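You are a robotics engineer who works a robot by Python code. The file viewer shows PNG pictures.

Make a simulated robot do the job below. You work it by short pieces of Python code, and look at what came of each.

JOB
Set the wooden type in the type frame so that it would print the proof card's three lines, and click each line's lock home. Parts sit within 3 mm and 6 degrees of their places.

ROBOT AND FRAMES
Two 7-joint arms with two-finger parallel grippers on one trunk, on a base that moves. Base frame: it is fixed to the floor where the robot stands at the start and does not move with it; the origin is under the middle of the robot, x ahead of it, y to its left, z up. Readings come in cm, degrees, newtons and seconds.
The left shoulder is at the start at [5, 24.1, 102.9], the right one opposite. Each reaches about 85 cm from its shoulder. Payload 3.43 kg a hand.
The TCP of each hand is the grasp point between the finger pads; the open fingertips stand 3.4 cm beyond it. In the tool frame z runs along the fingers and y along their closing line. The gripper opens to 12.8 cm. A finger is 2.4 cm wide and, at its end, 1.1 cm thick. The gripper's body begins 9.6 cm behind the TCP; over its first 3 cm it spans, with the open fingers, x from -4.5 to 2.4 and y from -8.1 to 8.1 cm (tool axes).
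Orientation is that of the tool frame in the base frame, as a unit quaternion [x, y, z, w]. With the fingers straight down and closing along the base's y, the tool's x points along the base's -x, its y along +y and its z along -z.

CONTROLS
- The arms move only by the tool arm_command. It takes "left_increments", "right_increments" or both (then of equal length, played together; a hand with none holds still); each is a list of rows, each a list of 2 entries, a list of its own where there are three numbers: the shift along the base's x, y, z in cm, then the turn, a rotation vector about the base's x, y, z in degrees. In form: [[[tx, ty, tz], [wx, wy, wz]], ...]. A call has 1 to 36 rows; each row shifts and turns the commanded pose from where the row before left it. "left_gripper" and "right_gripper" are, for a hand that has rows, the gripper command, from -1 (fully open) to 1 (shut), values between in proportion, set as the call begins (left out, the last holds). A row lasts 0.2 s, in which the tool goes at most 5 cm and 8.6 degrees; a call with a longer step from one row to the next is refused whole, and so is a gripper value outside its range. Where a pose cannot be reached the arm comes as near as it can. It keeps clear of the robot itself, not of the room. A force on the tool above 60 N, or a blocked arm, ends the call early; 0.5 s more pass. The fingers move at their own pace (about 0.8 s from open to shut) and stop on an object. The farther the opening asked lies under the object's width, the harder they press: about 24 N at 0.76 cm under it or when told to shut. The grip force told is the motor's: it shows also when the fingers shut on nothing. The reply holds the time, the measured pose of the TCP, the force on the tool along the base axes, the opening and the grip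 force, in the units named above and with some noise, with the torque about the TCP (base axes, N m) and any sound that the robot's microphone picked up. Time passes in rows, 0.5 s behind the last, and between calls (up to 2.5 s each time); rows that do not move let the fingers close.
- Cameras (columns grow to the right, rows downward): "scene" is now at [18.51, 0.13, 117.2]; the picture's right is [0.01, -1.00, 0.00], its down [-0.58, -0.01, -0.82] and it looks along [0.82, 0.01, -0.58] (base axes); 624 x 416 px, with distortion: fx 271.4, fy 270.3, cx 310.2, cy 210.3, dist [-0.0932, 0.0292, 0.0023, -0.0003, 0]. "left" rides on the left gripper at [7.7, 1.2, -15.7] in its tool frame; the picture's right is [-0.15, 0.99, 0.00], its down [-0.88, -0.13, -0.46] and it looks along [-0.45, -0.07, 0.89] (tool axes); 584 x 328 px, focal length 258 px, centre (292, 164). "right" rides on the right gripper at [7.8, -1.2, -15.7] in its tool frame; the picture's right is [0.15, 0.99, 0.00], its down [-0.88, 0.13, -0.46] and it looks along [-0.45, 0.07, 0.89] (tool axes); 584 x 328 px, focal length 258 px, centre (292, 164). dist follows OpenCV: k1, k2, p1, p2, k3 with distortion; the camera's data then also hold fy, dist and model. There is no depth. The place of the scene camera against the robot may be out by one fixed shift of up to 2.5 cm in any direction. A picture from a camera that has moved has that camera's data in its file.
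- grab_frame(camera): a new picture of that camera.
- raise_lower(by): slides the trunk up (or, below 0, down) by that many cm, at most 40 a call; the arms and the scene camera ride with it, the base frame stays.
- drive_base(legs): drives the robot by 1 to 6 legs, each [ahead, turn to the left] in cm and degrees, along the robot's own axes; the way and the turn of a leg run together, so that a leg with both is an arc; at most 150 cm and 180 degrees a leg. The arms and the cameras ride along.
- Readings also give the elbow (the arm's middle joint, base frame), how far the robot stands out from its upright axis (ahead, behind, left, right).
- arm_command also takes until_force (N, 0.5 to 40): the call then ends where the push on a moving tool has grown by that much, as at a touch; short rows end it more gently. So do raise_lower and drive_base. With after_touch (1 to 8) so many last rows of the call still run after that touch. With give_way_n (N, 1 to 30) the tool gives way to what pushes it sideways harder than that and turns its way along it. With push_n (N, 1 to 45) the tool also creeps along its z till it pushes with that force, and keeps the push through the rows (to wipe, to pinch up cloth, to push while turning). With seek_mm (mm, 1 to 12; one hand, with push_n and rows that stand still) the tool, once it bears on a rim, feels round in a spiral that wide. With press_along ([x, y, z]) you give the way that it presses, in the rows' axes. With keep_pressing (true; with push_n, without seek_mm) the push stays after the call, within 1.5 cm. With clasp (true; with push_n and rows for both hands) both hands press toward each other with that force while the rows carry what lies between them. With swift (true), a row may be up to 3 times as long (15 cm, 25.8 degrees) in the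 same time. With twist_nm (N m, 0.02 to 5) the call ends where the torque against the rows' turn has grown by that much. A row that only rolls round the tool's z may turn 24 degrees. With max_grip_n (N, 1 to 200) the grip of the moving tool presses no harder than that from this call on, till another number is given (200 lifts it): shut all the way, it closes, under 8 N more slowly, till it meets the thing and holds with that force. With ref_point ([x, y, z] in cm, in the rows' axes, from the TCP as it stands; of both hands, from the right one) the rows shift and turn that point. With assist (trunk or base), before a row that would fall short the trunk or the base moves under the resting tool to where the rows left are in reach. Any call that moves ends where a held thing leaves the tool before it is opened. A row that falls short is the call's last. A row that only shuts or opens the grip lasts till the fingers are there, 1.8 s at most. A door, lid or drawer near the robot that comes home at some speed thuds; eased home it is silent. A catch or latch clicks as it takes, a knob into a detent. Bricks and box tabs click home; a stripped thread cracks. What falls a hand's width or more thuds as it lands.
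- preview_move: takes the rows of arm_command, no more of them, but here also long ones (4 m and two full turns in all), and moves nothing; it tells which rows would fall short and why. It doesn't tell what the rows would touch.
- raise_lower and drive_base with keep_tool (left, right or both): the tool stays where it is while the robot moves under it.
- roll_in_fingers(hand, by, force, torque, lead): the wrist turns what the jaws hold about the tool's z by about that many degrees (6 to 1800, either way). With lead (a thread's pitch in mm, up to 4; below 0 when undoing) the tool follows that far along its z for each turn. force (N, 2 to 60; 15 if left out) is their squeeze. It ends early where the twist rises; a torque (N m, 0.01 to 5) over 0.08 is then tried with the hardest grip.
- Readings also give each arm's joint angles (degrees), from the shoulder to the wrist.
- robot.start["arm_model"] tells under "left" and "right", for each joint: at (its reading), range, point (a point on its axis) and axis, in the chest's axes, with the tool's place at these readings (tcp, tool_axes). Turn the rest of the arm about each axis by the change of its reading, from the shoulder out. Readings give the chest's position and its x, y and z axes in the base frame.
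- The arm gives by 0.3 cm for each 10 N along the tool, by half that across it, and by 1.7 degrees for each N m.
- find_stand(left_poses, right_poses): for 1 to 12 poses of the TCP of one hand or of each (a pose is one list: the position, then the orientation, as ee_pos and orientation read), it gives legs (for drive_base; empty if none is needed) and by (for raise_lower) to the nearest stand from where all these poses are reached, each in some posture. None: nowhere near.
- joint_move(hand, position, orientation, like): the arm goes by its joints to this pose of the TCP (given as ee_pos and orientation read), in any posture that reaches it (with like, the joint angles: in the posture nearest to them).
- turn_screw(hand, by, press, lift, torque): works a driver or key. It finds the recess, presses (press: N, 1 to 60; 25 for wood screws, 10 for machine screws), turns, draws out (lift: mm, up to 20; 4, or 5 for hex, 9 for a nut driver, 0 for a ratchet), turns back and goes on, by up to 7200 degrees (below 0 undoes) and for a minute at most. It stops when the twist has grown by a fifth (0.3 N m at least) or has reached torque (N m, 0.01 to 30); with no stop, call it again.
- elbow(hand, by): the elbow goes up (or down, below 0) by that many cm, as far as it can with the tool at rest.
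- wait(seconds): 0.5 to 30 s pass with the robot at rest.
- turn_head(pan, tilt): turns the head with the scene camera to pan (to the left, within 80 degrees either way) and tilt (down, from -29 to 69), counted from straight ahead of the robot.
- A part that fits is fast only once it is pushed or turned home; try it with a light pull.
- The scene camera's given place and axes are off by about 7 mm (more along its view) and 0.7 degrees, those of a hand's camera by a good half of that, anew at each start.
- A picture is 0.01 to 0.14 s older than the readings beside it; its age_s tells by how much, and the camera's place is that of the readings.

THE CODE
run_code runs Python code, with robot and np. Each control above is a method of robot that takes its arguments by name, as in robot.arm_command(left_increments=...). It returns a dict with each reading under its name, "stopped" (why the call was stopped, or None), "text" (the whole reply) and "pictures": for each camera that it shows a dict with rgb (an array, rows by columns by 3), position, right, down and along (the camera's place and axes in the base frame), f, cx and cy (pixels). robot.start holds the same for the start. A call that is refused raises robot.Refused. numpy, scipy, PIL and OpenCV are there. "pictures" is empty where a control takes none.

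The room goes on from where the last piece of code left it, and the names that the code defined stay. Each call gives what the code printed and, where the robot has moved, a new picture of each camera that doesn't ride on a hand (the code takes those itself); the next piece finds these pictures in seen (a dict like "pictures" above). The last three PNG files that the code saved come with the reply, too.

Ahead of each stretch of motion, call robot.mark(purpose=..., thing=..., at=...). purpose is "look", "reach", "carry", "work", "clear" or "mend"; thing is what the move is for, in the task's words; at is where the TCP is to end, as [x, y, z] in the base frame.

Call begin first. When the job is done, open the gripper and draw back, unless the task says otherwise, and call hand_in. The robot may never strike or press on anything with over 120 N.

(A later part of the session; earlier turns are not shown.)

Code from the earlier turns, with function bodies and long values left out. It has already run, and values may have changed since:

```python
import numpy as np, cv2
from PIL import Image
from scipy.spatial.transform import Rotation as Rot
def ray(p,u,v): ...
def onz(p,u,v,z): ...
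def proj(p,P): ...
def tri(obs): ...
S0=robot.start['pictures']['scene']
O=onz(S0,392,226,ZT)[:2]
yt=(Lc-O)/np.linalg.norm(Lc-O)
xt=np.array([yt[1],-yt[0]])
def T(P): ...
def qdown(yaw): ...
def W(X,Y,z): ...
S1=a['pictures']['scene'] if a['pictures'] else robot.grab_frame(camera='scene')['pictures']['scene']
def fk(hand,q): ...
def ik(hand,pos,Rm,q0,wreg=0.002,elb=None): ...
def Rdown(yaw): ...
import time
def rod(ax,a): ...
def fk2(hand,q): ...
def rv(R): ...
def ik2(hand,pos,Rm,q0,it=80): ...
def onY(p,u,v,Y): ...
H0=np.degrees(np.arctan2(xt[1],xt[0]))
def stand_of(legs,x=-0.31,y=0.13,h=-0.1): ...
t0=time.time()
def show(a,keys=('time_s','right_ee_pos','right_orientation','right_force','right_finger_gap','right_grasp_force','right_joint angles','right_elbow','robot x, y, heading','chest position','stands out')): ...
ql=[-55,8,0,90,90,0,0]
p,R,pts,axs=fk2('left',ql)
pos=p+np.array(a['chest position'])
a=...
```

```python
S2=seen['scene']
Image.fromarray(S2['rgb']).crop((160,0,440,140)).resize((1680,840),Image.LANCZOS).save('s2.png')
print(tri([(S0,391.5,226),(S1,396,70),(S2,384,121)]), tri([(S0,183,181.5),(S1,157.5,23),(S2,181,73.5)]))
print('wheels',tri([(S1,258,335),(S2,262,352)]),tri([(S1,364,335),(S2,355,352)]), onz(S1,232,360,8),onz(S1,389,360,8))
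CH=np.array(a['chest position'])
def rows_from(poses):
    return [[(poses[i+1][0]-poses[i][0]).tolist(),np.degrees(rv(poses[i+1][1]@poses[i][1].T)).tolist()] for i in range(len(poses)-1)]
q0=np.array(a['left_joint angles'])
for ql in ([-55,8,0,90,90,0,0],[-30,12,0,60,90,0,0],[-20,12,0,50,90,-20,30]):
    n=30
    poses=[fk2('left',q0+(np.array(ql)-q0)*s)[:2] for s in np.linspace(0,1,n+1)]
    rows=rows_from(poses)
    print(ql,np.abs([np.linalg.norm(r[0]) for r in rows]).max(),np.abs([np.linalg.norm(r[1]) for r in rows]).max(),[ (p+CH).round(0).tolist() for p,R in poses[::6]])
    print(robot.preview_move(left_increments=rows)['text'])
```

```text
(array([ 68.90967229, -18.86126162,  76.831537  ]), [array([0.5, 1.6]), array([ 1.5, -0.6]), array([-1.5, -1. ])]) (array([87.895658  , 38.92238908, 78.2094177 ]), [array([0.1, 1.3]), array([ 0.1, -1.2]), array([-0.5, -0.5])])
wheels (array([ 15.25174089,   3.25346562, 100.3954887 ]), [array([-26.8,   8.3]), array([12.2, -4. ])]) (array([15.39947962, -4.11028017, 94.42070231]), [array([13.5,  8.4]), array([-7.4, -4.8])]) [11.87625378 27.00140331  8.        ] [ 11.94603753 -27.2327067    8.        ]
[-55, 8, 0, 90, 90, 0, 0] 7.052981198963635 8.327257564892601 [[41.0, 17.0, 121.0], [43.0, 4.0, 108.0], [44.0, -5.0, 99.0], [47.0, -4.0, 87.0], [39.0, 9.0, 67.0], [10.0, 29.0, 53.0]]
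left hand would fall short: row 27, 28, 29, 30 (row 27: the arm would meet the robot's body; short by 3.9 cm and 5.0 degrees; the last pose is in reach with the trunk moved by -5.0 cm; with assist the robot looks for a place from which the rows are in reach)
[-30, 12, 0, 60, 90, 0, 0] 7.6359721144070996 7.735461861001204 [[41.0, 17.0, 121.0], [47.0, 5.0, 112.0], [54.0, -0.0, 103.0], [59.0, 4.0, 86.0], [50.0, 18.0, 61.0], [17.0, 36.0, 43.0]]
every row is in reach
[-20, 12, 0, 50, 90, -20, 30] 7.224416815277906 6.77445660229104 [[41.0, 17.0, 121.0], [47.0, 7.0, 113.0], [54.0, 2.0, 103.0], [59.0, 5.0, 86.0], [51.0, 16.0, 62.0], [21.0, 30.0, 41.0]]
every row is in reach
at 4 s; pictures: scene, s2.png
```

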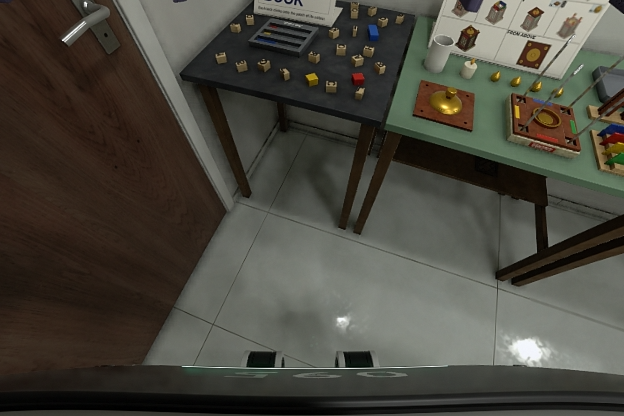

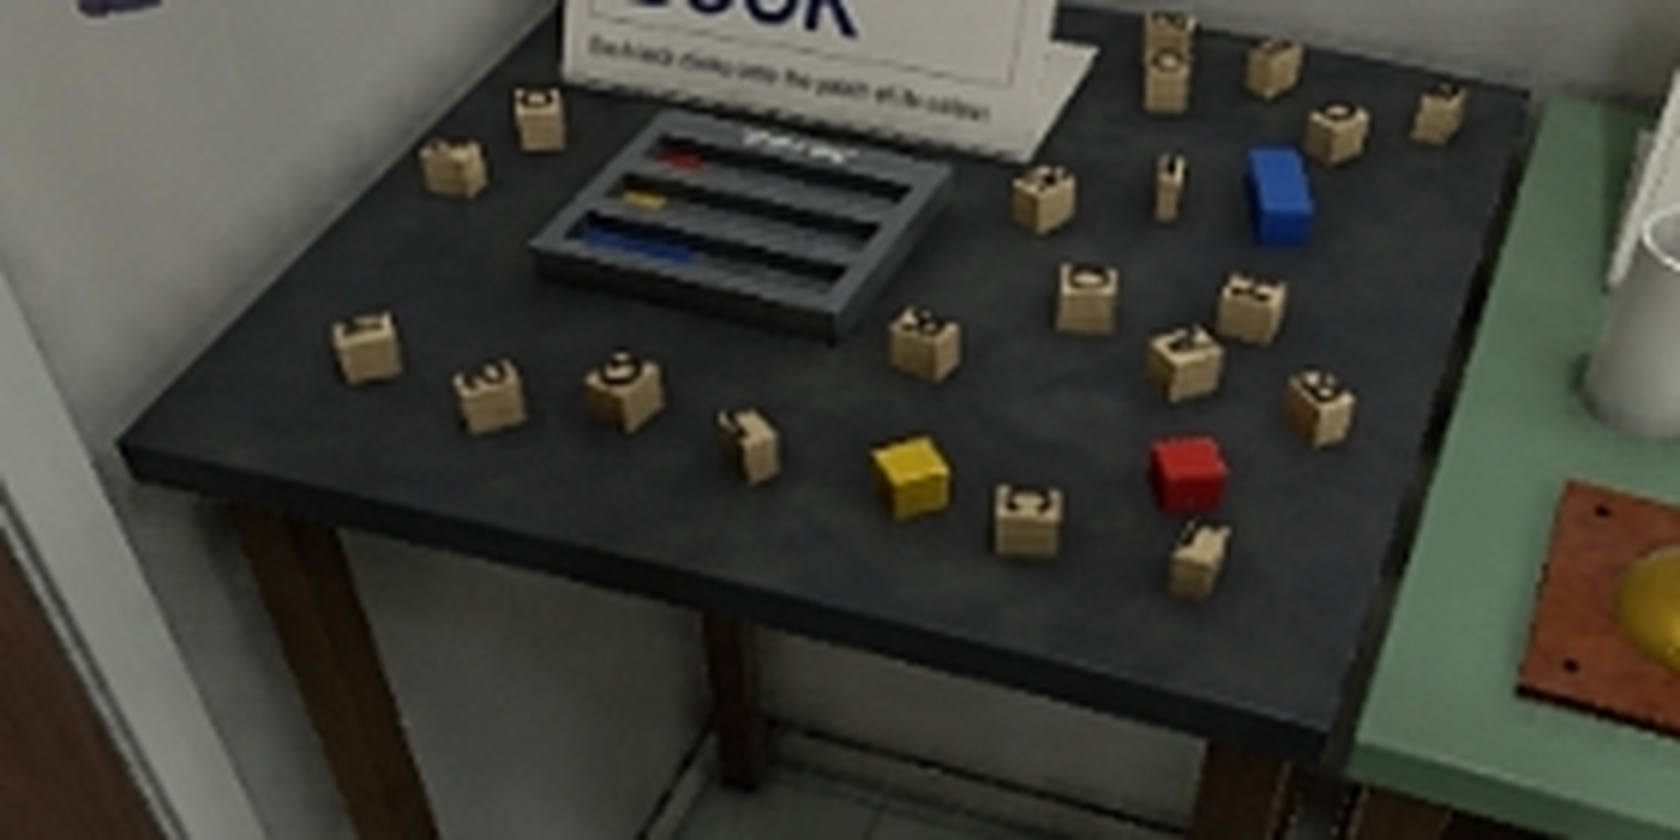

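```python
from scipy.spatial.transform import Slerp
def line_rows(p0,R0,p1,R1,n=None,via=None,ease=True):
    p0=np.array(p0,float);p1=np.array(p1,float); w=rv(R1@R0.T)
    if n is None: n=int(max(np.linalg.norm(p1-p0)/3.5,np.degrees(np.linalg.norm(w))/6.5,2))+1
    poses=[]
    for s in np.linspace(0,1,n+1):
        p=p0+(p1-p0)*s
        if via is not None: p=p+np.array(via)*4*s*(1-s)
        poses.append((p,Rot.from_rotvec(w*s).as_matrix()@R0))
    return rows_from(poses)
pl=np.array(a['left_ee_pos']);Rl=Rot.from_quat(a['left_orientation']).as_matrix()
for ql in ([-45,14,0,75,90,0,0],[-45,12,0,75,90,0,0],[-50,12,0,75,90,0,0],[-45,14,0,75,90,0,-60]):
    p,R,pts,_=fk2('left',ql); print(ql,(p+CH).round(1),(pts[3]+CH).round(1),(pts[5]+CH).round(1))
    for via in ([0,0,0],[8,3,-4]):
        rows=line_rows(pl,Rl,p+CH,R,via=via)
        pv=robot.preview_move(left_increments=rows); print(len(rows),pv['text'])
print(pv.keys())
```

```text
[-45, 14, 0, 75, 90, 0, 0] [10.6 35.4 47.9] [-14.8  31.6  94.9] [-1.3 33.9 68.2]
24 left hand would fall short: row 8, 9, 10, 11, 12, 13, 14, 15, 16, 17, 18, 19, 20, 21, 22, 23, 24 (row 8: joint 4 at its end (1 is at the shoulder); short by 1.9 cm and 2.0 degrees; another posture of the arm reaches the last pose; with assist the robot looks for a place from which the rows are in reach)
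24 every row is in reach
[-45, 12, 0, 75, 90, 0, 0] [10.4 33.8 47.6] [-14.9  30.5  94.8] [-1.5 32.5 67.9]
24 left hand would fall short: row 8, 9, 10, 11, 12, 13, 14, 15, 16, 17, 18, 19, 20, 21, 22, 23, 24 (row 8: joint 4 at its end (1 is at the shoulder); short by 1.9 cm and 2.0 degrees; another posture of the arm reaches the last pose; with assist the robot looks for a place from which the rows are in reach)
24 every row is in reach
[-50, 12, 0, 75, 90, 0, 0] [ 4.3 33.8 47.4] [-16.8  30.5  96.6] [-5.8 32.5 68.7]
24 left hand would fall short: row 8, 9, 10, 11, 12, 13, 14, 15, 16, 17, 18, 19, 20, 21, 22, 23, 24 (row 8: joint 4 at its end (1 is at the shoulder); short by 3.6 cm and 4.0 degrees; another posture of the arm reaches the last pose; with assist the robot looks for a place from which the rows are in reach)
24 every row is in reach
[-45, 14, 0, 75, 90, 0, -60] [10.6 35.4 47.9] [-14.8  31.6  94.9] [-1.3 33.9 68.2]
24 left hand would fall short: row 8, 9, 10, 11, 12, 13, 14, 15, 16, 17, 18, 19, 20, 21, 22, 23, 24 (row 8: joint 4 at its end (1 is at the shoulder); short by 1.8 cm and 1.0 degrees; another posture of the arm reaches the last pose; with assist the robot looks for a place from which the rows are in reach)
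24 every row is in reach
dict_keys(['stopped', 'text', 'every row is in reach', 'pictures'])
at 4 s; pictures: scene
```

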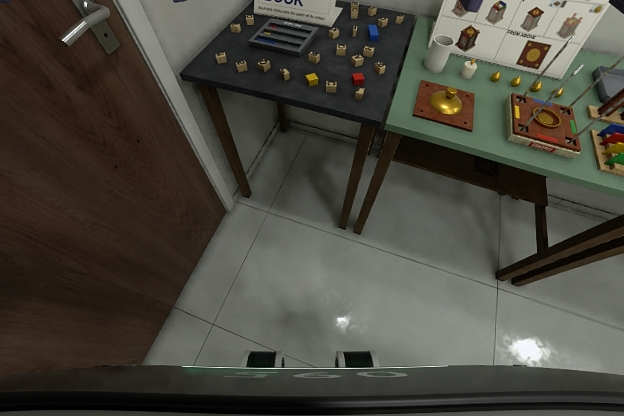

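```python
p,R,pts,_=fk2('left',[-50,12,0,75,90,0,0])
rows=line_rows(pl,Rl,p+CH,R,via=[10,3,-4])
print(robot.preview_move(left_increments=rows)['text'])
robot.mark(purpose='clear',thing='left arm, down to the side so that it clears the door',at=(p+CH).round(1).tolist())
a=robot.arm_command(left_increments=rows)
print(a['text'])
```

```text
every row is in reach
time_s: 9.7
left_ee_pos: [3.95, 33.68, 47.32]
left_orientation: [-0.618, 0.754, -0.118, 0.186]
left_force: [0.6, -0.3, -0.3]
left_torque: [-0.06, 0.02, 0.0]
left_finger_gap: 12.82
left_grasp_force: 0.0
left_joint angles: [-49.3, 6.4, 7.2, 74.0, -86.6, 5.6, 168.8]
left_elbow: [-16.96, 27.75, 96.35]
right_ee_pos: [42.75, -20.93, 119.79]
right_orientation: [0.001, 1.0, 0.0, 0.0]
right_force: [-0.8, 0.1, -0.6]
right_torque: [-0.03, 0.01, 0.0]
right_finger_gap: 12.79
right_grasp_force: 0.1
right_joint angles: [118.2, 40.4, -81.7, 91.2, -66.0, 115.0, -122.2]
right_elbow: [26.89, -42.88, 130.11]
left joints allow a turn about the tool's z of: [360.0, -160.0]
trunk travel left (down, up): [-35.0, 5.1]
robot x, y, heading: [-0.31, 0.13, -0.1]
stands out: [47.4, 28.0, 37.9, 49.3]
chest position: [-0.06, 0.05, 117.97]
chest axes: [[1.0, 0.0, -0.0001], [0.0, 1.0, -0.0003], [0.0001, 0.0003, 1.0]]
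head pan, tilt: [0.1, 62.0]
at 10 s; pictures: scene
```

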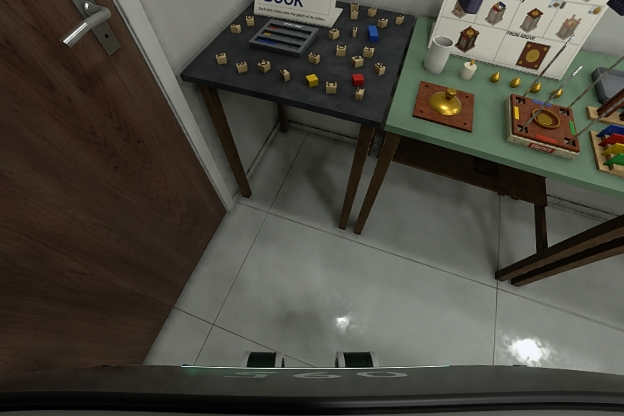

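```python
robot.mark(purpose='reach',thing='the table with the wooden type',at=[97.3,13.1,119.8])
a=robot.drive_base(legs=[[0,6],[52,19]]); show(a)
a=robot.turn_head(pan=-42,tilt=52); show(a)
S3=robot.grab_frame(camera='scene')['pictures']['scene']; R3=robot.grab_frame(camera='right')['pictures']['right']
Image.fromarray(S3['rgb']).resize((1872,1248),Image.LANCZOS).save('s3.png')
Image.fromarray(R3['rgb']).resize((1752,984),Image.LANCZOS).save('r3.png')
```

```text
stopped: None {'time_s': 13.3, 'right_ee_pos': [97.12, 13.05, 119.73], 'right_orientation': [-0.219, 0.976, 0.001, 0.0], 'right_force': [0.7, 0.3, -0.3], 'right_finger_gap': 12.79, 'right_grasp_force': 0.1, 'right_joint angles': [118.1, 40.4, -81.7, 91.2, -66.0, 115.0, -122.2], 'right_elbow': [92.02, -13.29, 129.82], 'robot x, y, heading': [49.46, 13.89, 25.4], 'chest position': [49.57, 13.8, 117.95], 'stands out': [47.3, 28.0, 37.9, 49.3]}
stopped: None {'time_s': 14.8, 'right_ee_pos': [97.13, 13.12, 119.77], 'right_orientation': [-0.219, 0.976, 0.001, 0.0], 'right_force': [-0.2, 0.2, 0.4], 'right_finger_gap': 12.79, 'right_grasp_force': 0.1, 'right_joint angles': [118.1, 40.4, -81.7, 91.2, -66.0, 115.0, -122.2], 'right_elbow': [92.02, -13.29, 129.82], 'robot x, y, heading': [49.51, 13.91, 25.4], 'chest position': [49.6, 13.82, 117.96], 'stands out': [47.4, 28.0, 37.9, 49.3]}
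at 15 s; pictures: scene, s3.png, r3.png
```

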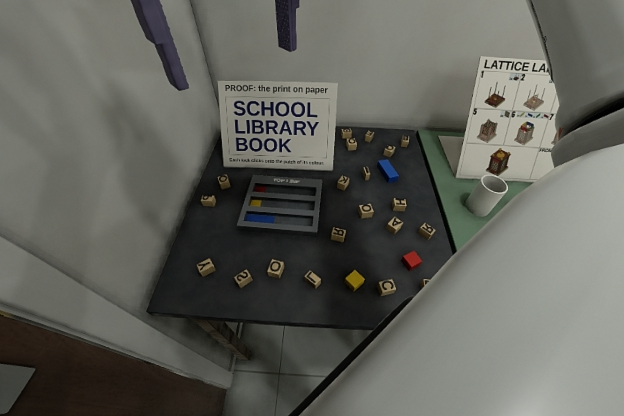

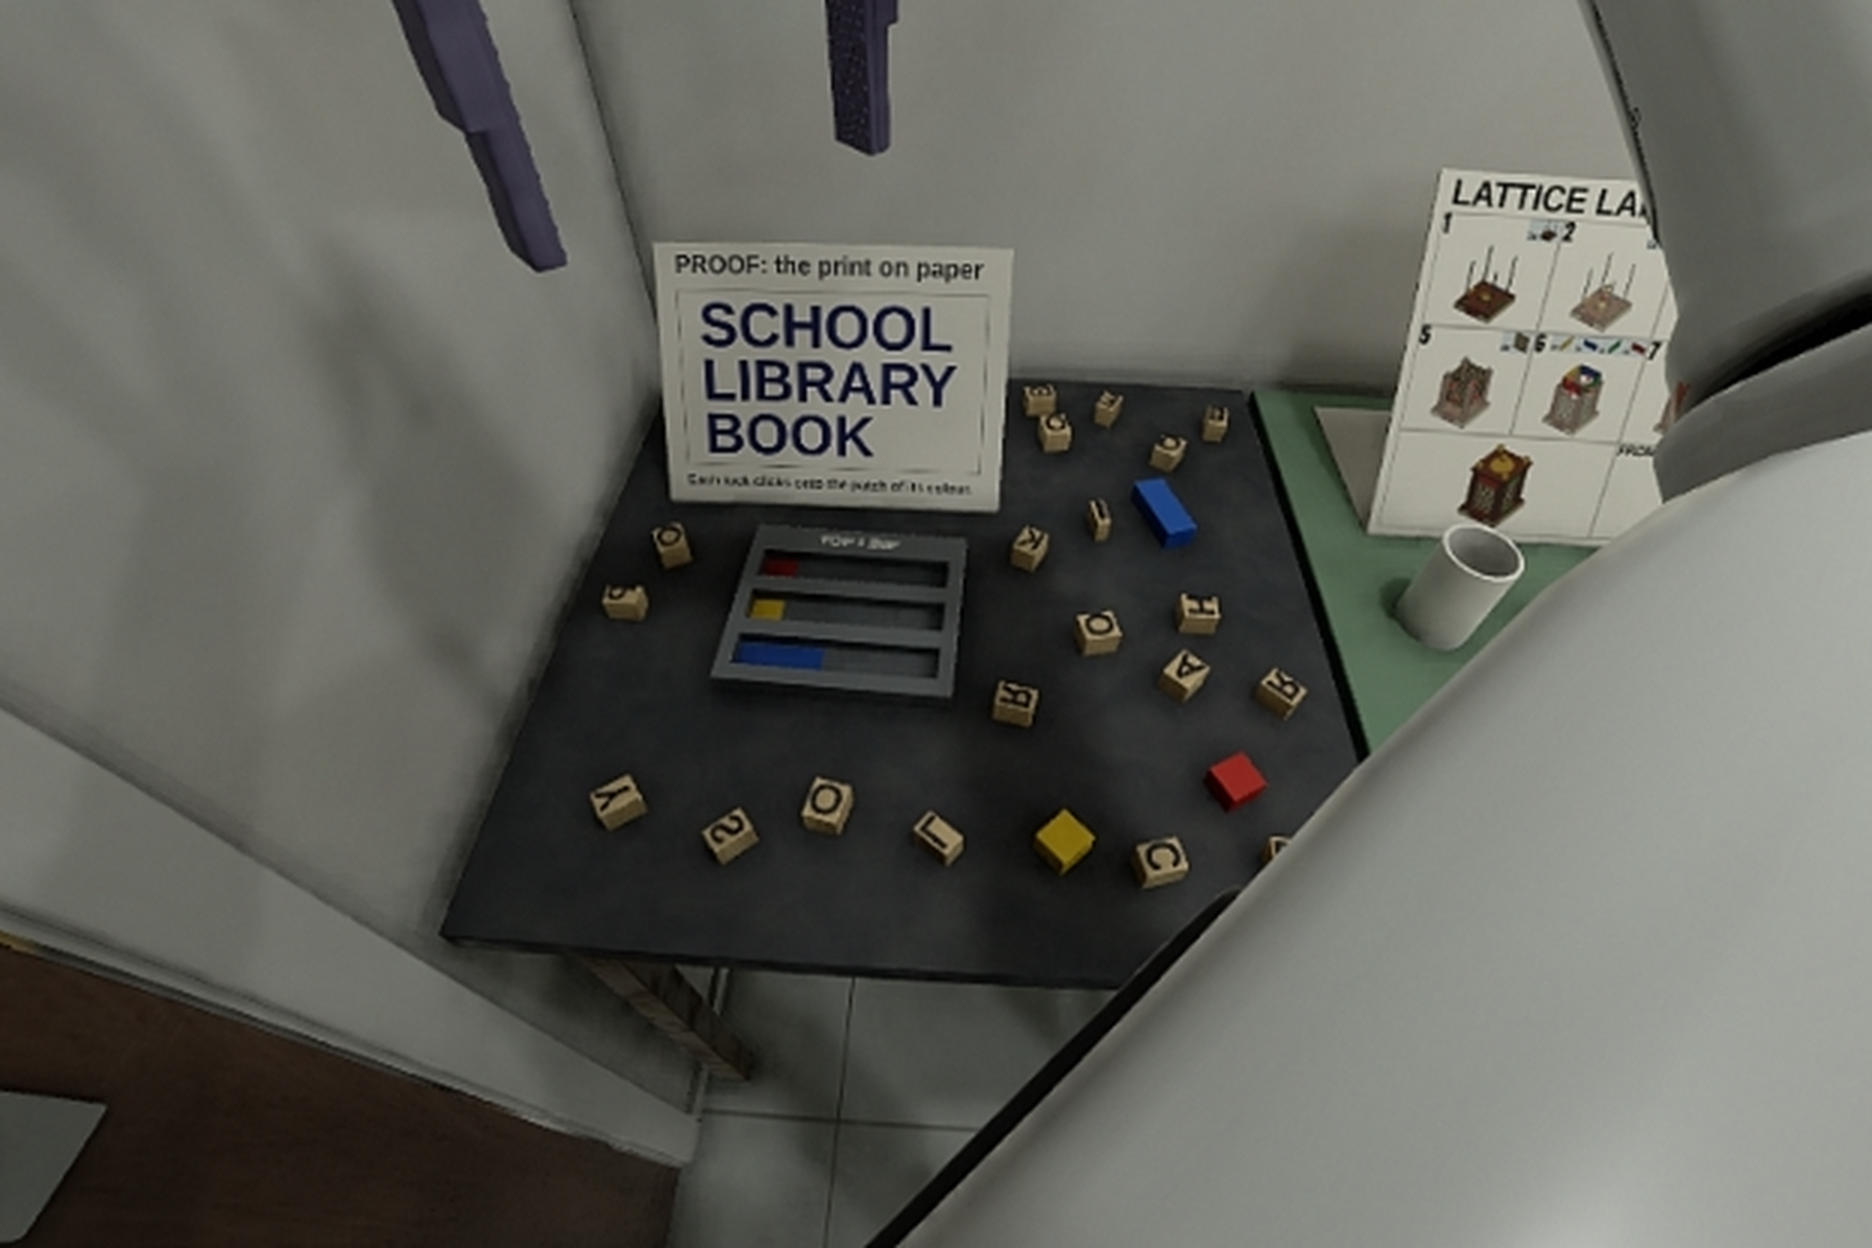

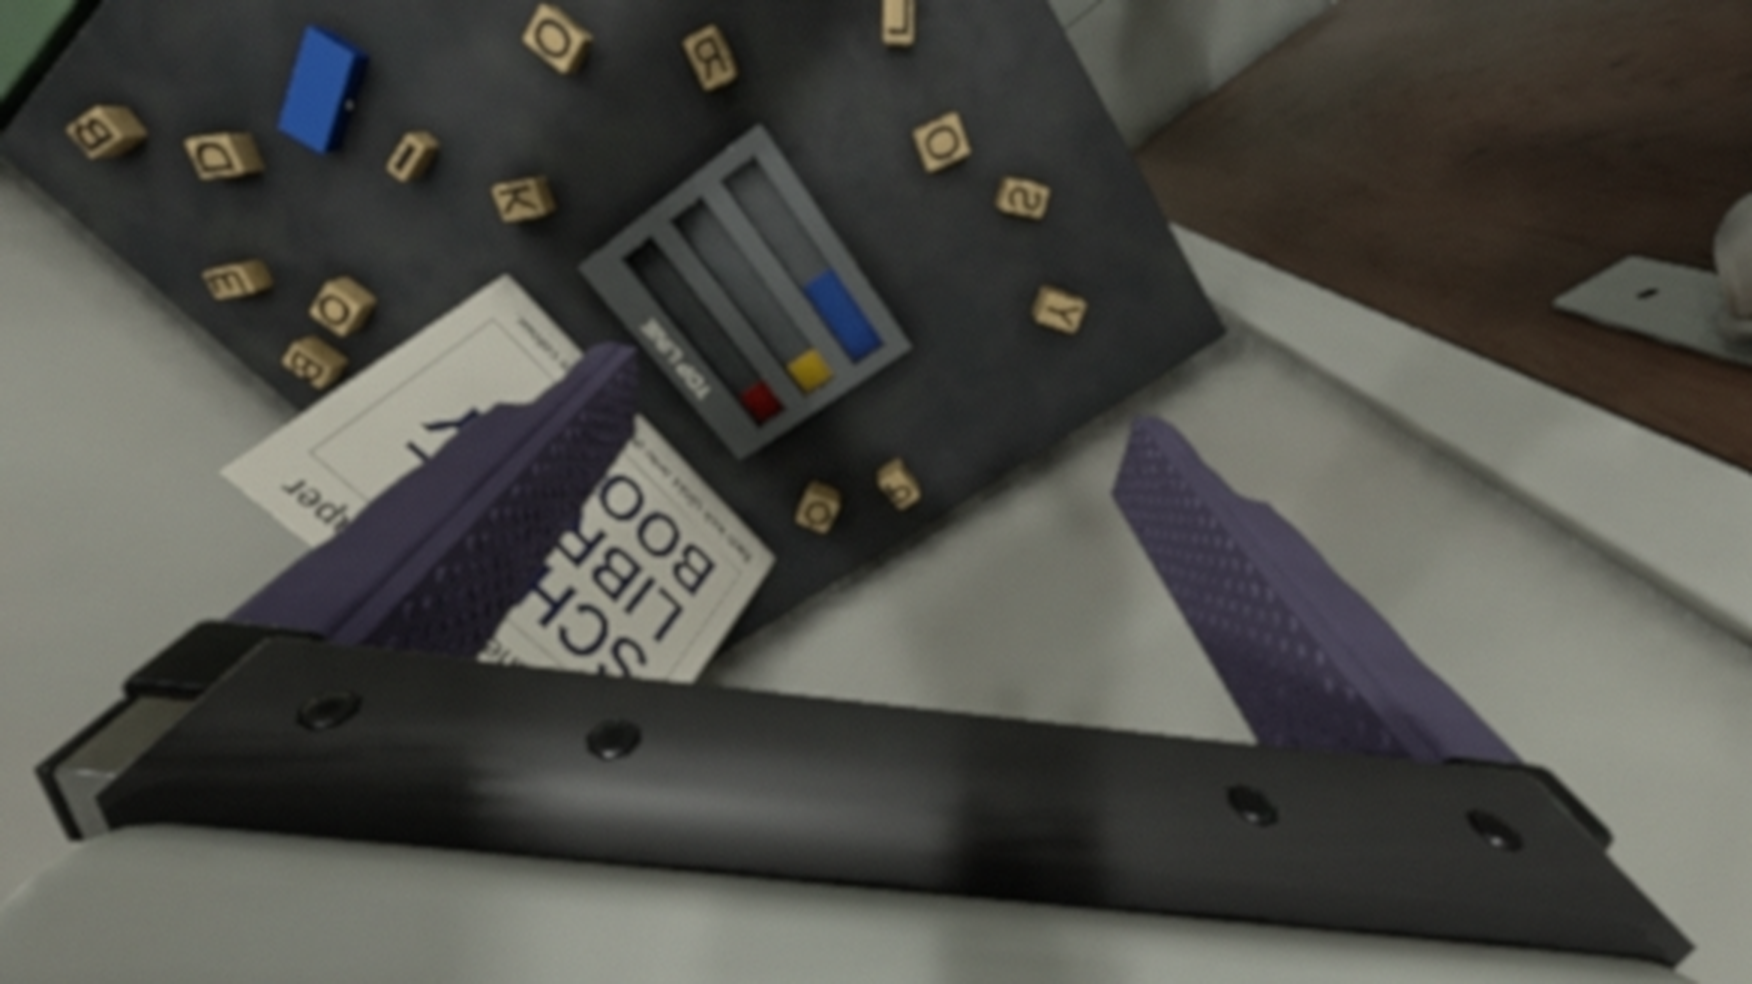

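```python
def grab(cam,n=4):
    ps=[robot.grab_frame(camera=cam)['pictures'][cam] for _ in range(n)]
    p=dict(ps[-1]); p['rgb']=np.mean([q['rgb'].astype(np.float32) for q in ps],0)
    for k in('position','right','down','along'): p[k]=np.mean([q[k] for q in ps],0)
    return p
def save(p,name,box=None,s=3,gain=1.0):
    im=np.clip((p['rgb'] if isinstance(p,dict) else p)*gain,0,255).astype(np.uint8)
    if box: im=im[box[1]:box[3],box[0]:box[2]]
    im=cv2.resize(im,None,fx=s,fy=s,interpolation=cv2.INTER_CUBIC); Image.fromarray(im).save(name)
S3=grab('scene',6);R3=grab('right',6)
save(S3,'s3.png',(140,110,460,335),6,1.4); save(R3,'r3.png',(0,0,420,200),4.5,1.3)
print({k:v for k,v in S3.items() if k!='rgb'});print({k:v for k,v in R3.items() if k!='rgb'})
```

```text
{'position': array([ 65.11,  14.1 , 129.13]), 'right': array([-0.2888, -0.9574,  0.    ]), 'down': array([-0.7551,  0.2278, -0.6148]), 'along': array([ 0.5886, -0.1775, -0.7887]), 'f': 271.4, 'cx': 310.2, 'cy': 210.3, 'fy': 270.3, 'dist': array([-0.0932,  0.0292,  0.0023, -0.0003,  0.    ]), 'model': 'radial', 'age_s': 0.035}
{'position': array([ 90.69,   8.88, 135.41]), 'right': array([-5.559e-01,  8.312e-01, -2.000e-04]), 'down': array([0.7398, 0.4947, 0.4559]), 'along': array([ 0.3791,  0.2533, -0.89  ]), 'f': 257.6, 'cx': 292.0, 'cy': 164.0, 'age_s': 0.049}
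at 15 s; pictures: s3.png, r3.png
```

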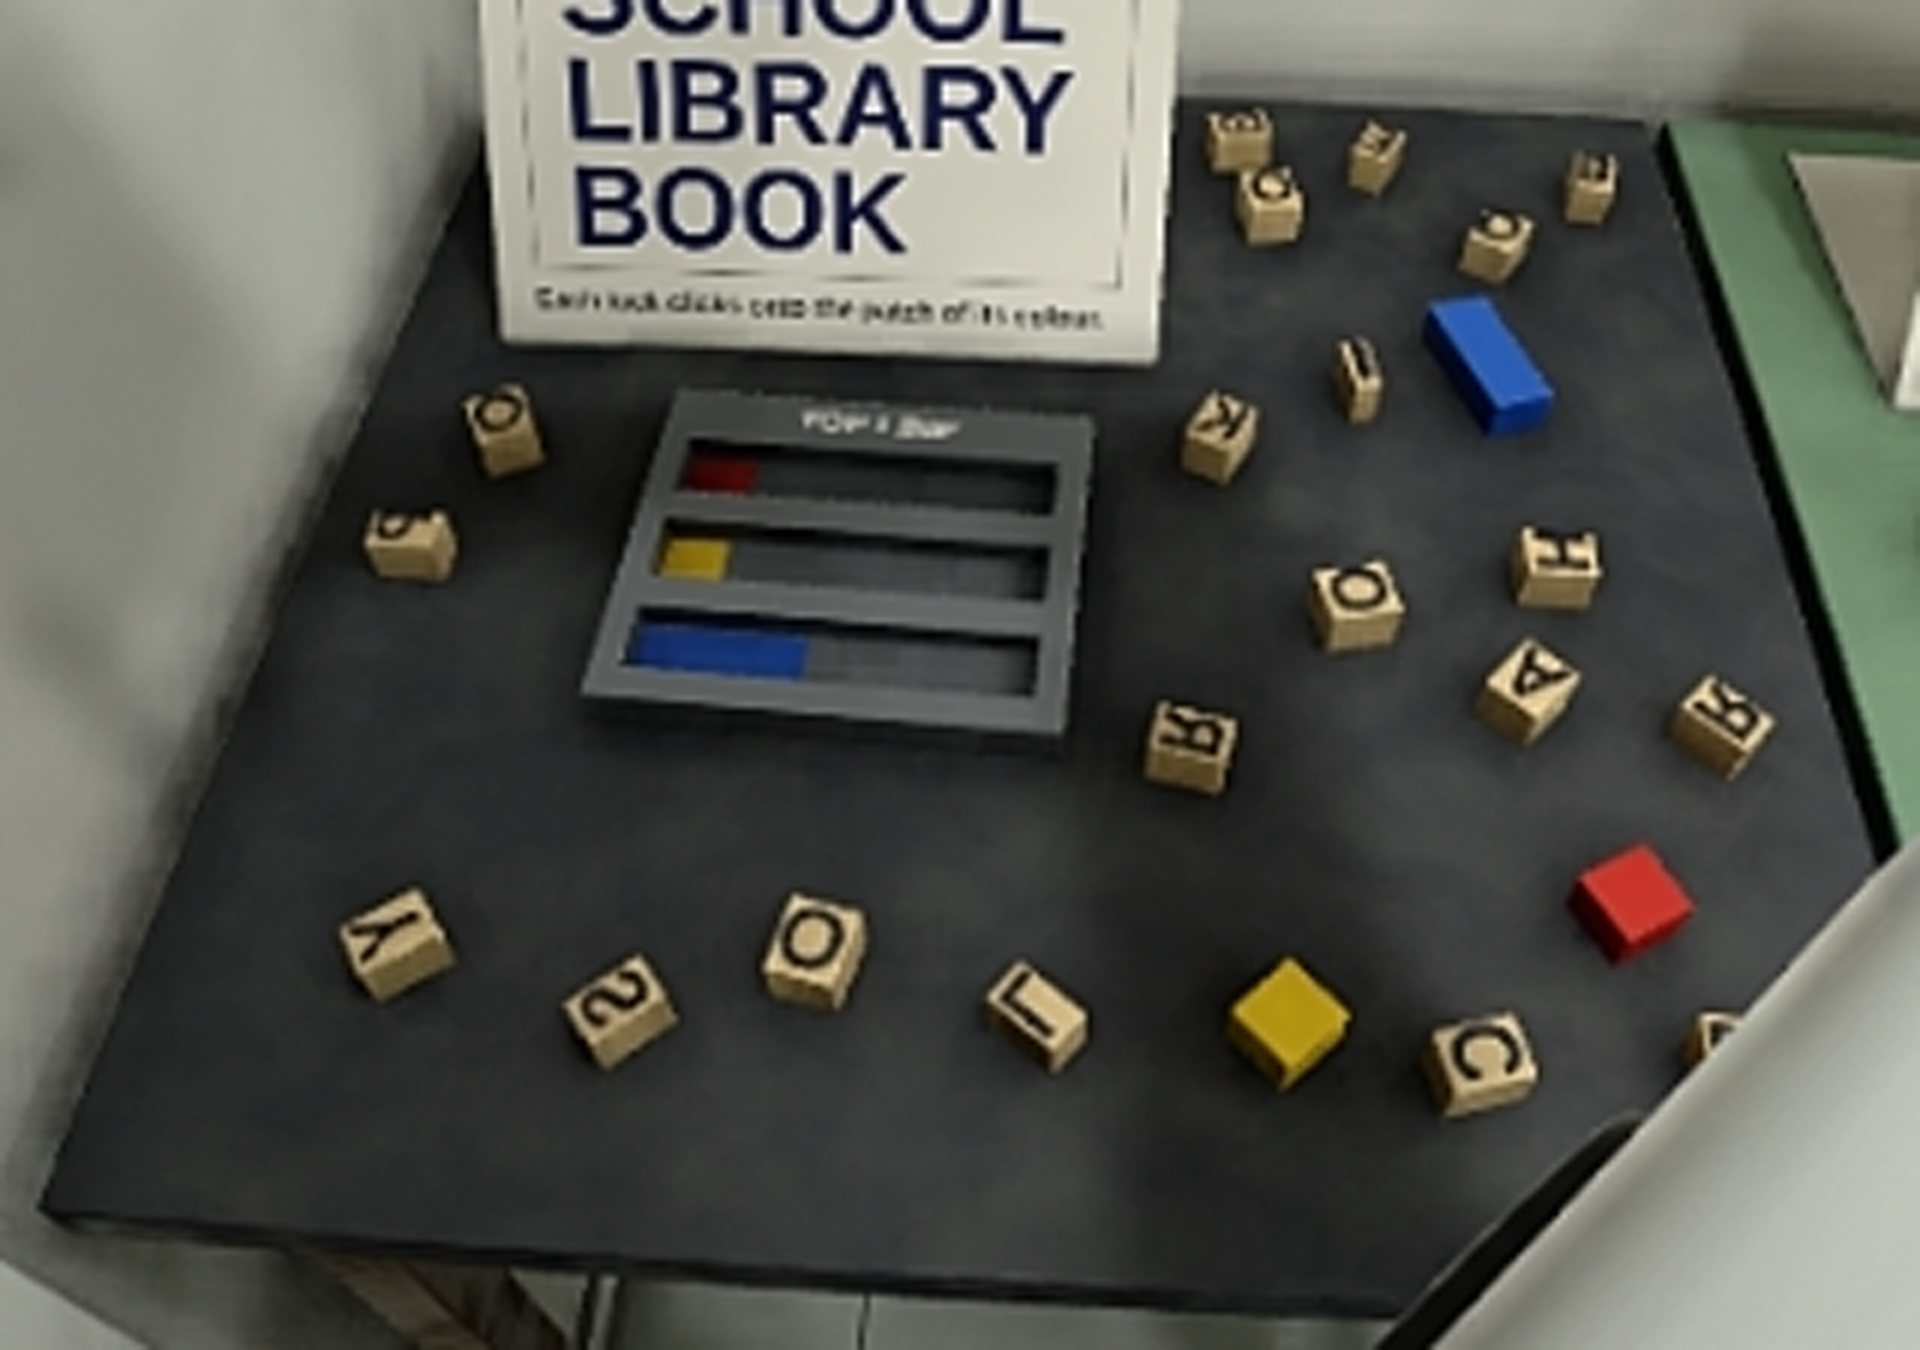

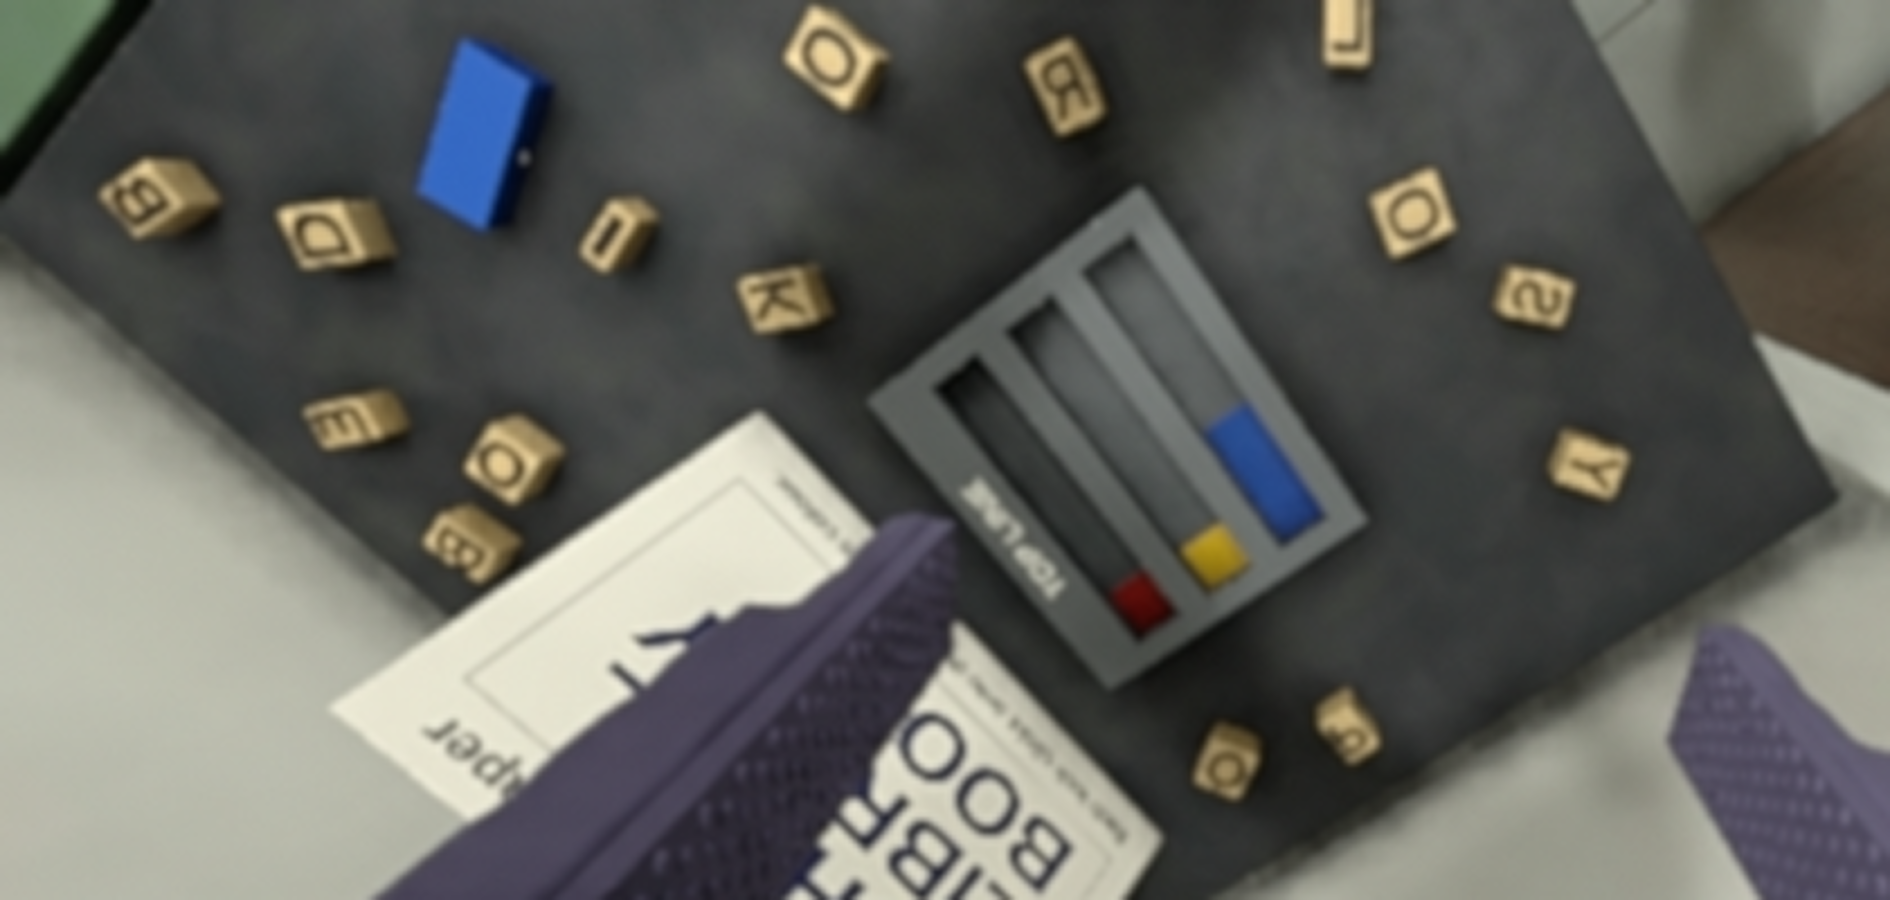

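```python
def s3(x,y): return (140+(x+.5)/6-.5,110+(y+.5)/6-.5)
def r3(x,y): return ((x+.5)/4.5-.5,(y+.5)/4.5-.5)
pairs=dict(Y=((385,930),(1595,468)),S=((612,992),(1537,298)),O1=((812,935),(1412,215)),R1=((1195,730),(1065,92)),O2=((1360,588),(826,60)),K=((1221,414),(775,300)),I=((1359,360),(607,238)),D=((1503,225),(316,235)),B1=((1594,165),(135,200)),E=((1380,138),(335,423)),O3=((1272,185),(500,467)),B2=((1238,122),(460,549)),O4=((494,406),(1226,770)),P=((403,524),(1348,735)),
 fFL=((582,692),(1369,521)),fFR=((1064,735),(1140,186)),fBR=((1097,418),(866,401)),fBL=((680,390),(1111,690)),tFL=((40,1210),(1838,495)),cardBR=((1160,361),(762,411)),cardBL=((503,343),(1164,838)),blue1=((1426,304),(416,190)),patch=((808,641),(1205,432)))
for k,(s,r_) in pairs.items():
    X,e=tri([(S3,*s3(*s)),(R3,*r3(*r_))]); print(k,X.round(2),T(X).round(1),e)
print('cardTR',tri([(S3,1014/3,249/3),(R3,*r3(329,710))]))
```

```text
Y [94.67 27.6  80.02] [ 6.1 52.4] [array([-0.2,  0. ]), array([-0.1, -0.1])]
S [90.22 20.48 80.14] [ 4.4 44.2] [array([-0.1,  0. ]), array([-0., -0.])]
O1 [90.58 13.83 79.77] [ 6.9 38. ] [array([-0.2,  0. ]), array([-0.1, -0.2])]
R1 [94.86 -1.23 79.38] [16.1 25.3] [array([-0.8,  0.1]), array([-0.7, -0.8])]
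O2 [ 99.45 -10.07  79.04] [23.4 18.5] [array([-0.2,  0. ]), array([-0.2, -0.2])]
K [109.44  -8.02  79.71] [32.1 23.8] [array([-0.1,  0. ]), array([-0., -0.])]
I [111.31 -15.38  79.2 ] [36.3 17.5] [array([-0.,  0.]), array([-0.,  0.])]
D [118.67 -26.54  78.65] [47.   9.5] [array([-0.,  0.]), array([-0.,  0.])]
B1 [121.49 -33.27  78.91] [51.9  4.1] [array([ 0.2, -0.1]), array([0.5, 0.3])]
E [127.   -23.88  78.51] [54.  14.8] [array([ 0.2, -0.1]), array([0.3, 0.2])]
O3 [124.55 -16.64  78.78] [49.2 20.8] [array([-0.3,  0. ]), array([-0.3, -0.2])]
B2 [129.79 -16.98  78.91] [54.3 22.3] [array([ 0., -0.]), array([0., 0.])]
O4 [118.43  21.58  80.25] [30.5 54.7] [array([0.1, 0. ]), array([0. , 0.1])]
P [113.13  25.91  79.88] [24.1 57. ] [array([-0.2, -0. ]), array([-0.2, -0.1])]
fFL [102.89  20.05  79.62] [16.4 48. ] [array([-0.7, -0. ]), array([-0.5, -0.5])]
fFR [96.28  3.24 78.97] [15.9 30. ] [array([-0.4,  0. ]), array([-0.3, -0.3])]
fBR [111.64  -3.1   78.73] [32.5 29.2] [array([-0.5,  0.1]), array([-0.5, -0.4])]
fBL [118.17  13.96  79.21] [32.9 47.5] [array([-0.7, -0. ]), array([-0.6, -0.5])]
tFL [89.08 39.75 77.5 ] [-3.2 61.9] [array([ 0.7, -0. ]), array([0.4, 0.4])]
cardBR [115.34  -7.39  77.58] [37.4 26.4] [array([-0.6,  0.1]), array([-0.6, -0.5])]
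cardBL [125.67  21.41  77.45] [37.4 57. ] [array([-0.6, -0.1]), array([-0.4, -0.4])]
blue1 [113.96 -21.33  79.43] [40.8 12.8] [array([ 4.6, -1.8]), array([7.8, 4.7])]
patch [104.11  11.25  77.82] [20.5 40.2] [array([-0.2,  0. ]), array([-0.2, -0.2])]
cardTR (array([126.99472807, -11.6935481 ,  96.12284963]), [array([-0.8,  0.2]), array([-1.4, -0.7])])
at 15 s; pictures: none, as the robot has not moved
```

```python
def rect(p,z,X0,X1,Y0,Y1,s=20,grid=None,gain=1.3):
    # top view in table frame: up = +X_t, left = +Y_t
    Xs=X1-(np.arange(int((X1-X0)*s))+.5)/s; Ys=Y1-(np.arange(int((Y1-Y0)*s))+.5)/s
    YY,XX=np.meshgrid(Ys,Xs); P=O+XX[...,None]*xt+YY[...,None]*yt
    P=np.concatenate([P,np.full(XX.shape+(1,),z)],-1).reshape(-1,3)
    uv=proj(p,P).reshape(XX.shape+(2,)).astype(np.float32)
    im=cv2.remap(np.asarray(p['rgb'],np.float32),uv[...,0],uv[...,1],cv2.INTER_CUBIC)
    im=np.ascontiguousarray(np.clip(im*gain,0,255).astype(np.uint8))
    if grid:
        for X in np.arange(np.ceil(X0/grid)*grid,X1,grid):
            y=int((X1-X)*s); cv2.line(im,(0,y),(12,y),(0,255,0),1); cv2.putText(im,f'{X:g}',(14,y+4),0,.45,(0,255,0),1)
            for Y in np.arange(np.ceil(Y0/grid)*grid,Y1,grid): cv2.circle(im,(int((Y1-Y)*s),y),1,(0,255,0),-1)
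        for Y in np.arange(np.ceil(Y0/grid)*grid,Y1,grid):
            x=int((Y1-Y)*s); cv2.line(im,(x,0),(x,12),(0,255,0),1); cv2.putText(im,f'{Y:g}',(x-8,26),0,.45,(0,255,0),1)
    return im
Image.fromarray(rect(S3,79.4,-5,60,0,65,22,5)).save('a.png')
Image.fromarray(rect(R3,79.4,-5,60,0,65,22,5)).save('b.png')
import subprocess; print(subprocess.run('fc-list | head -20; find / -iname "*.ttf" 2>/dev/null | head -20; nproc',shell=True,capture_output=True,text=True).stdout)
```

```text
1
at 15 s; pictures: a.png, b.png
```

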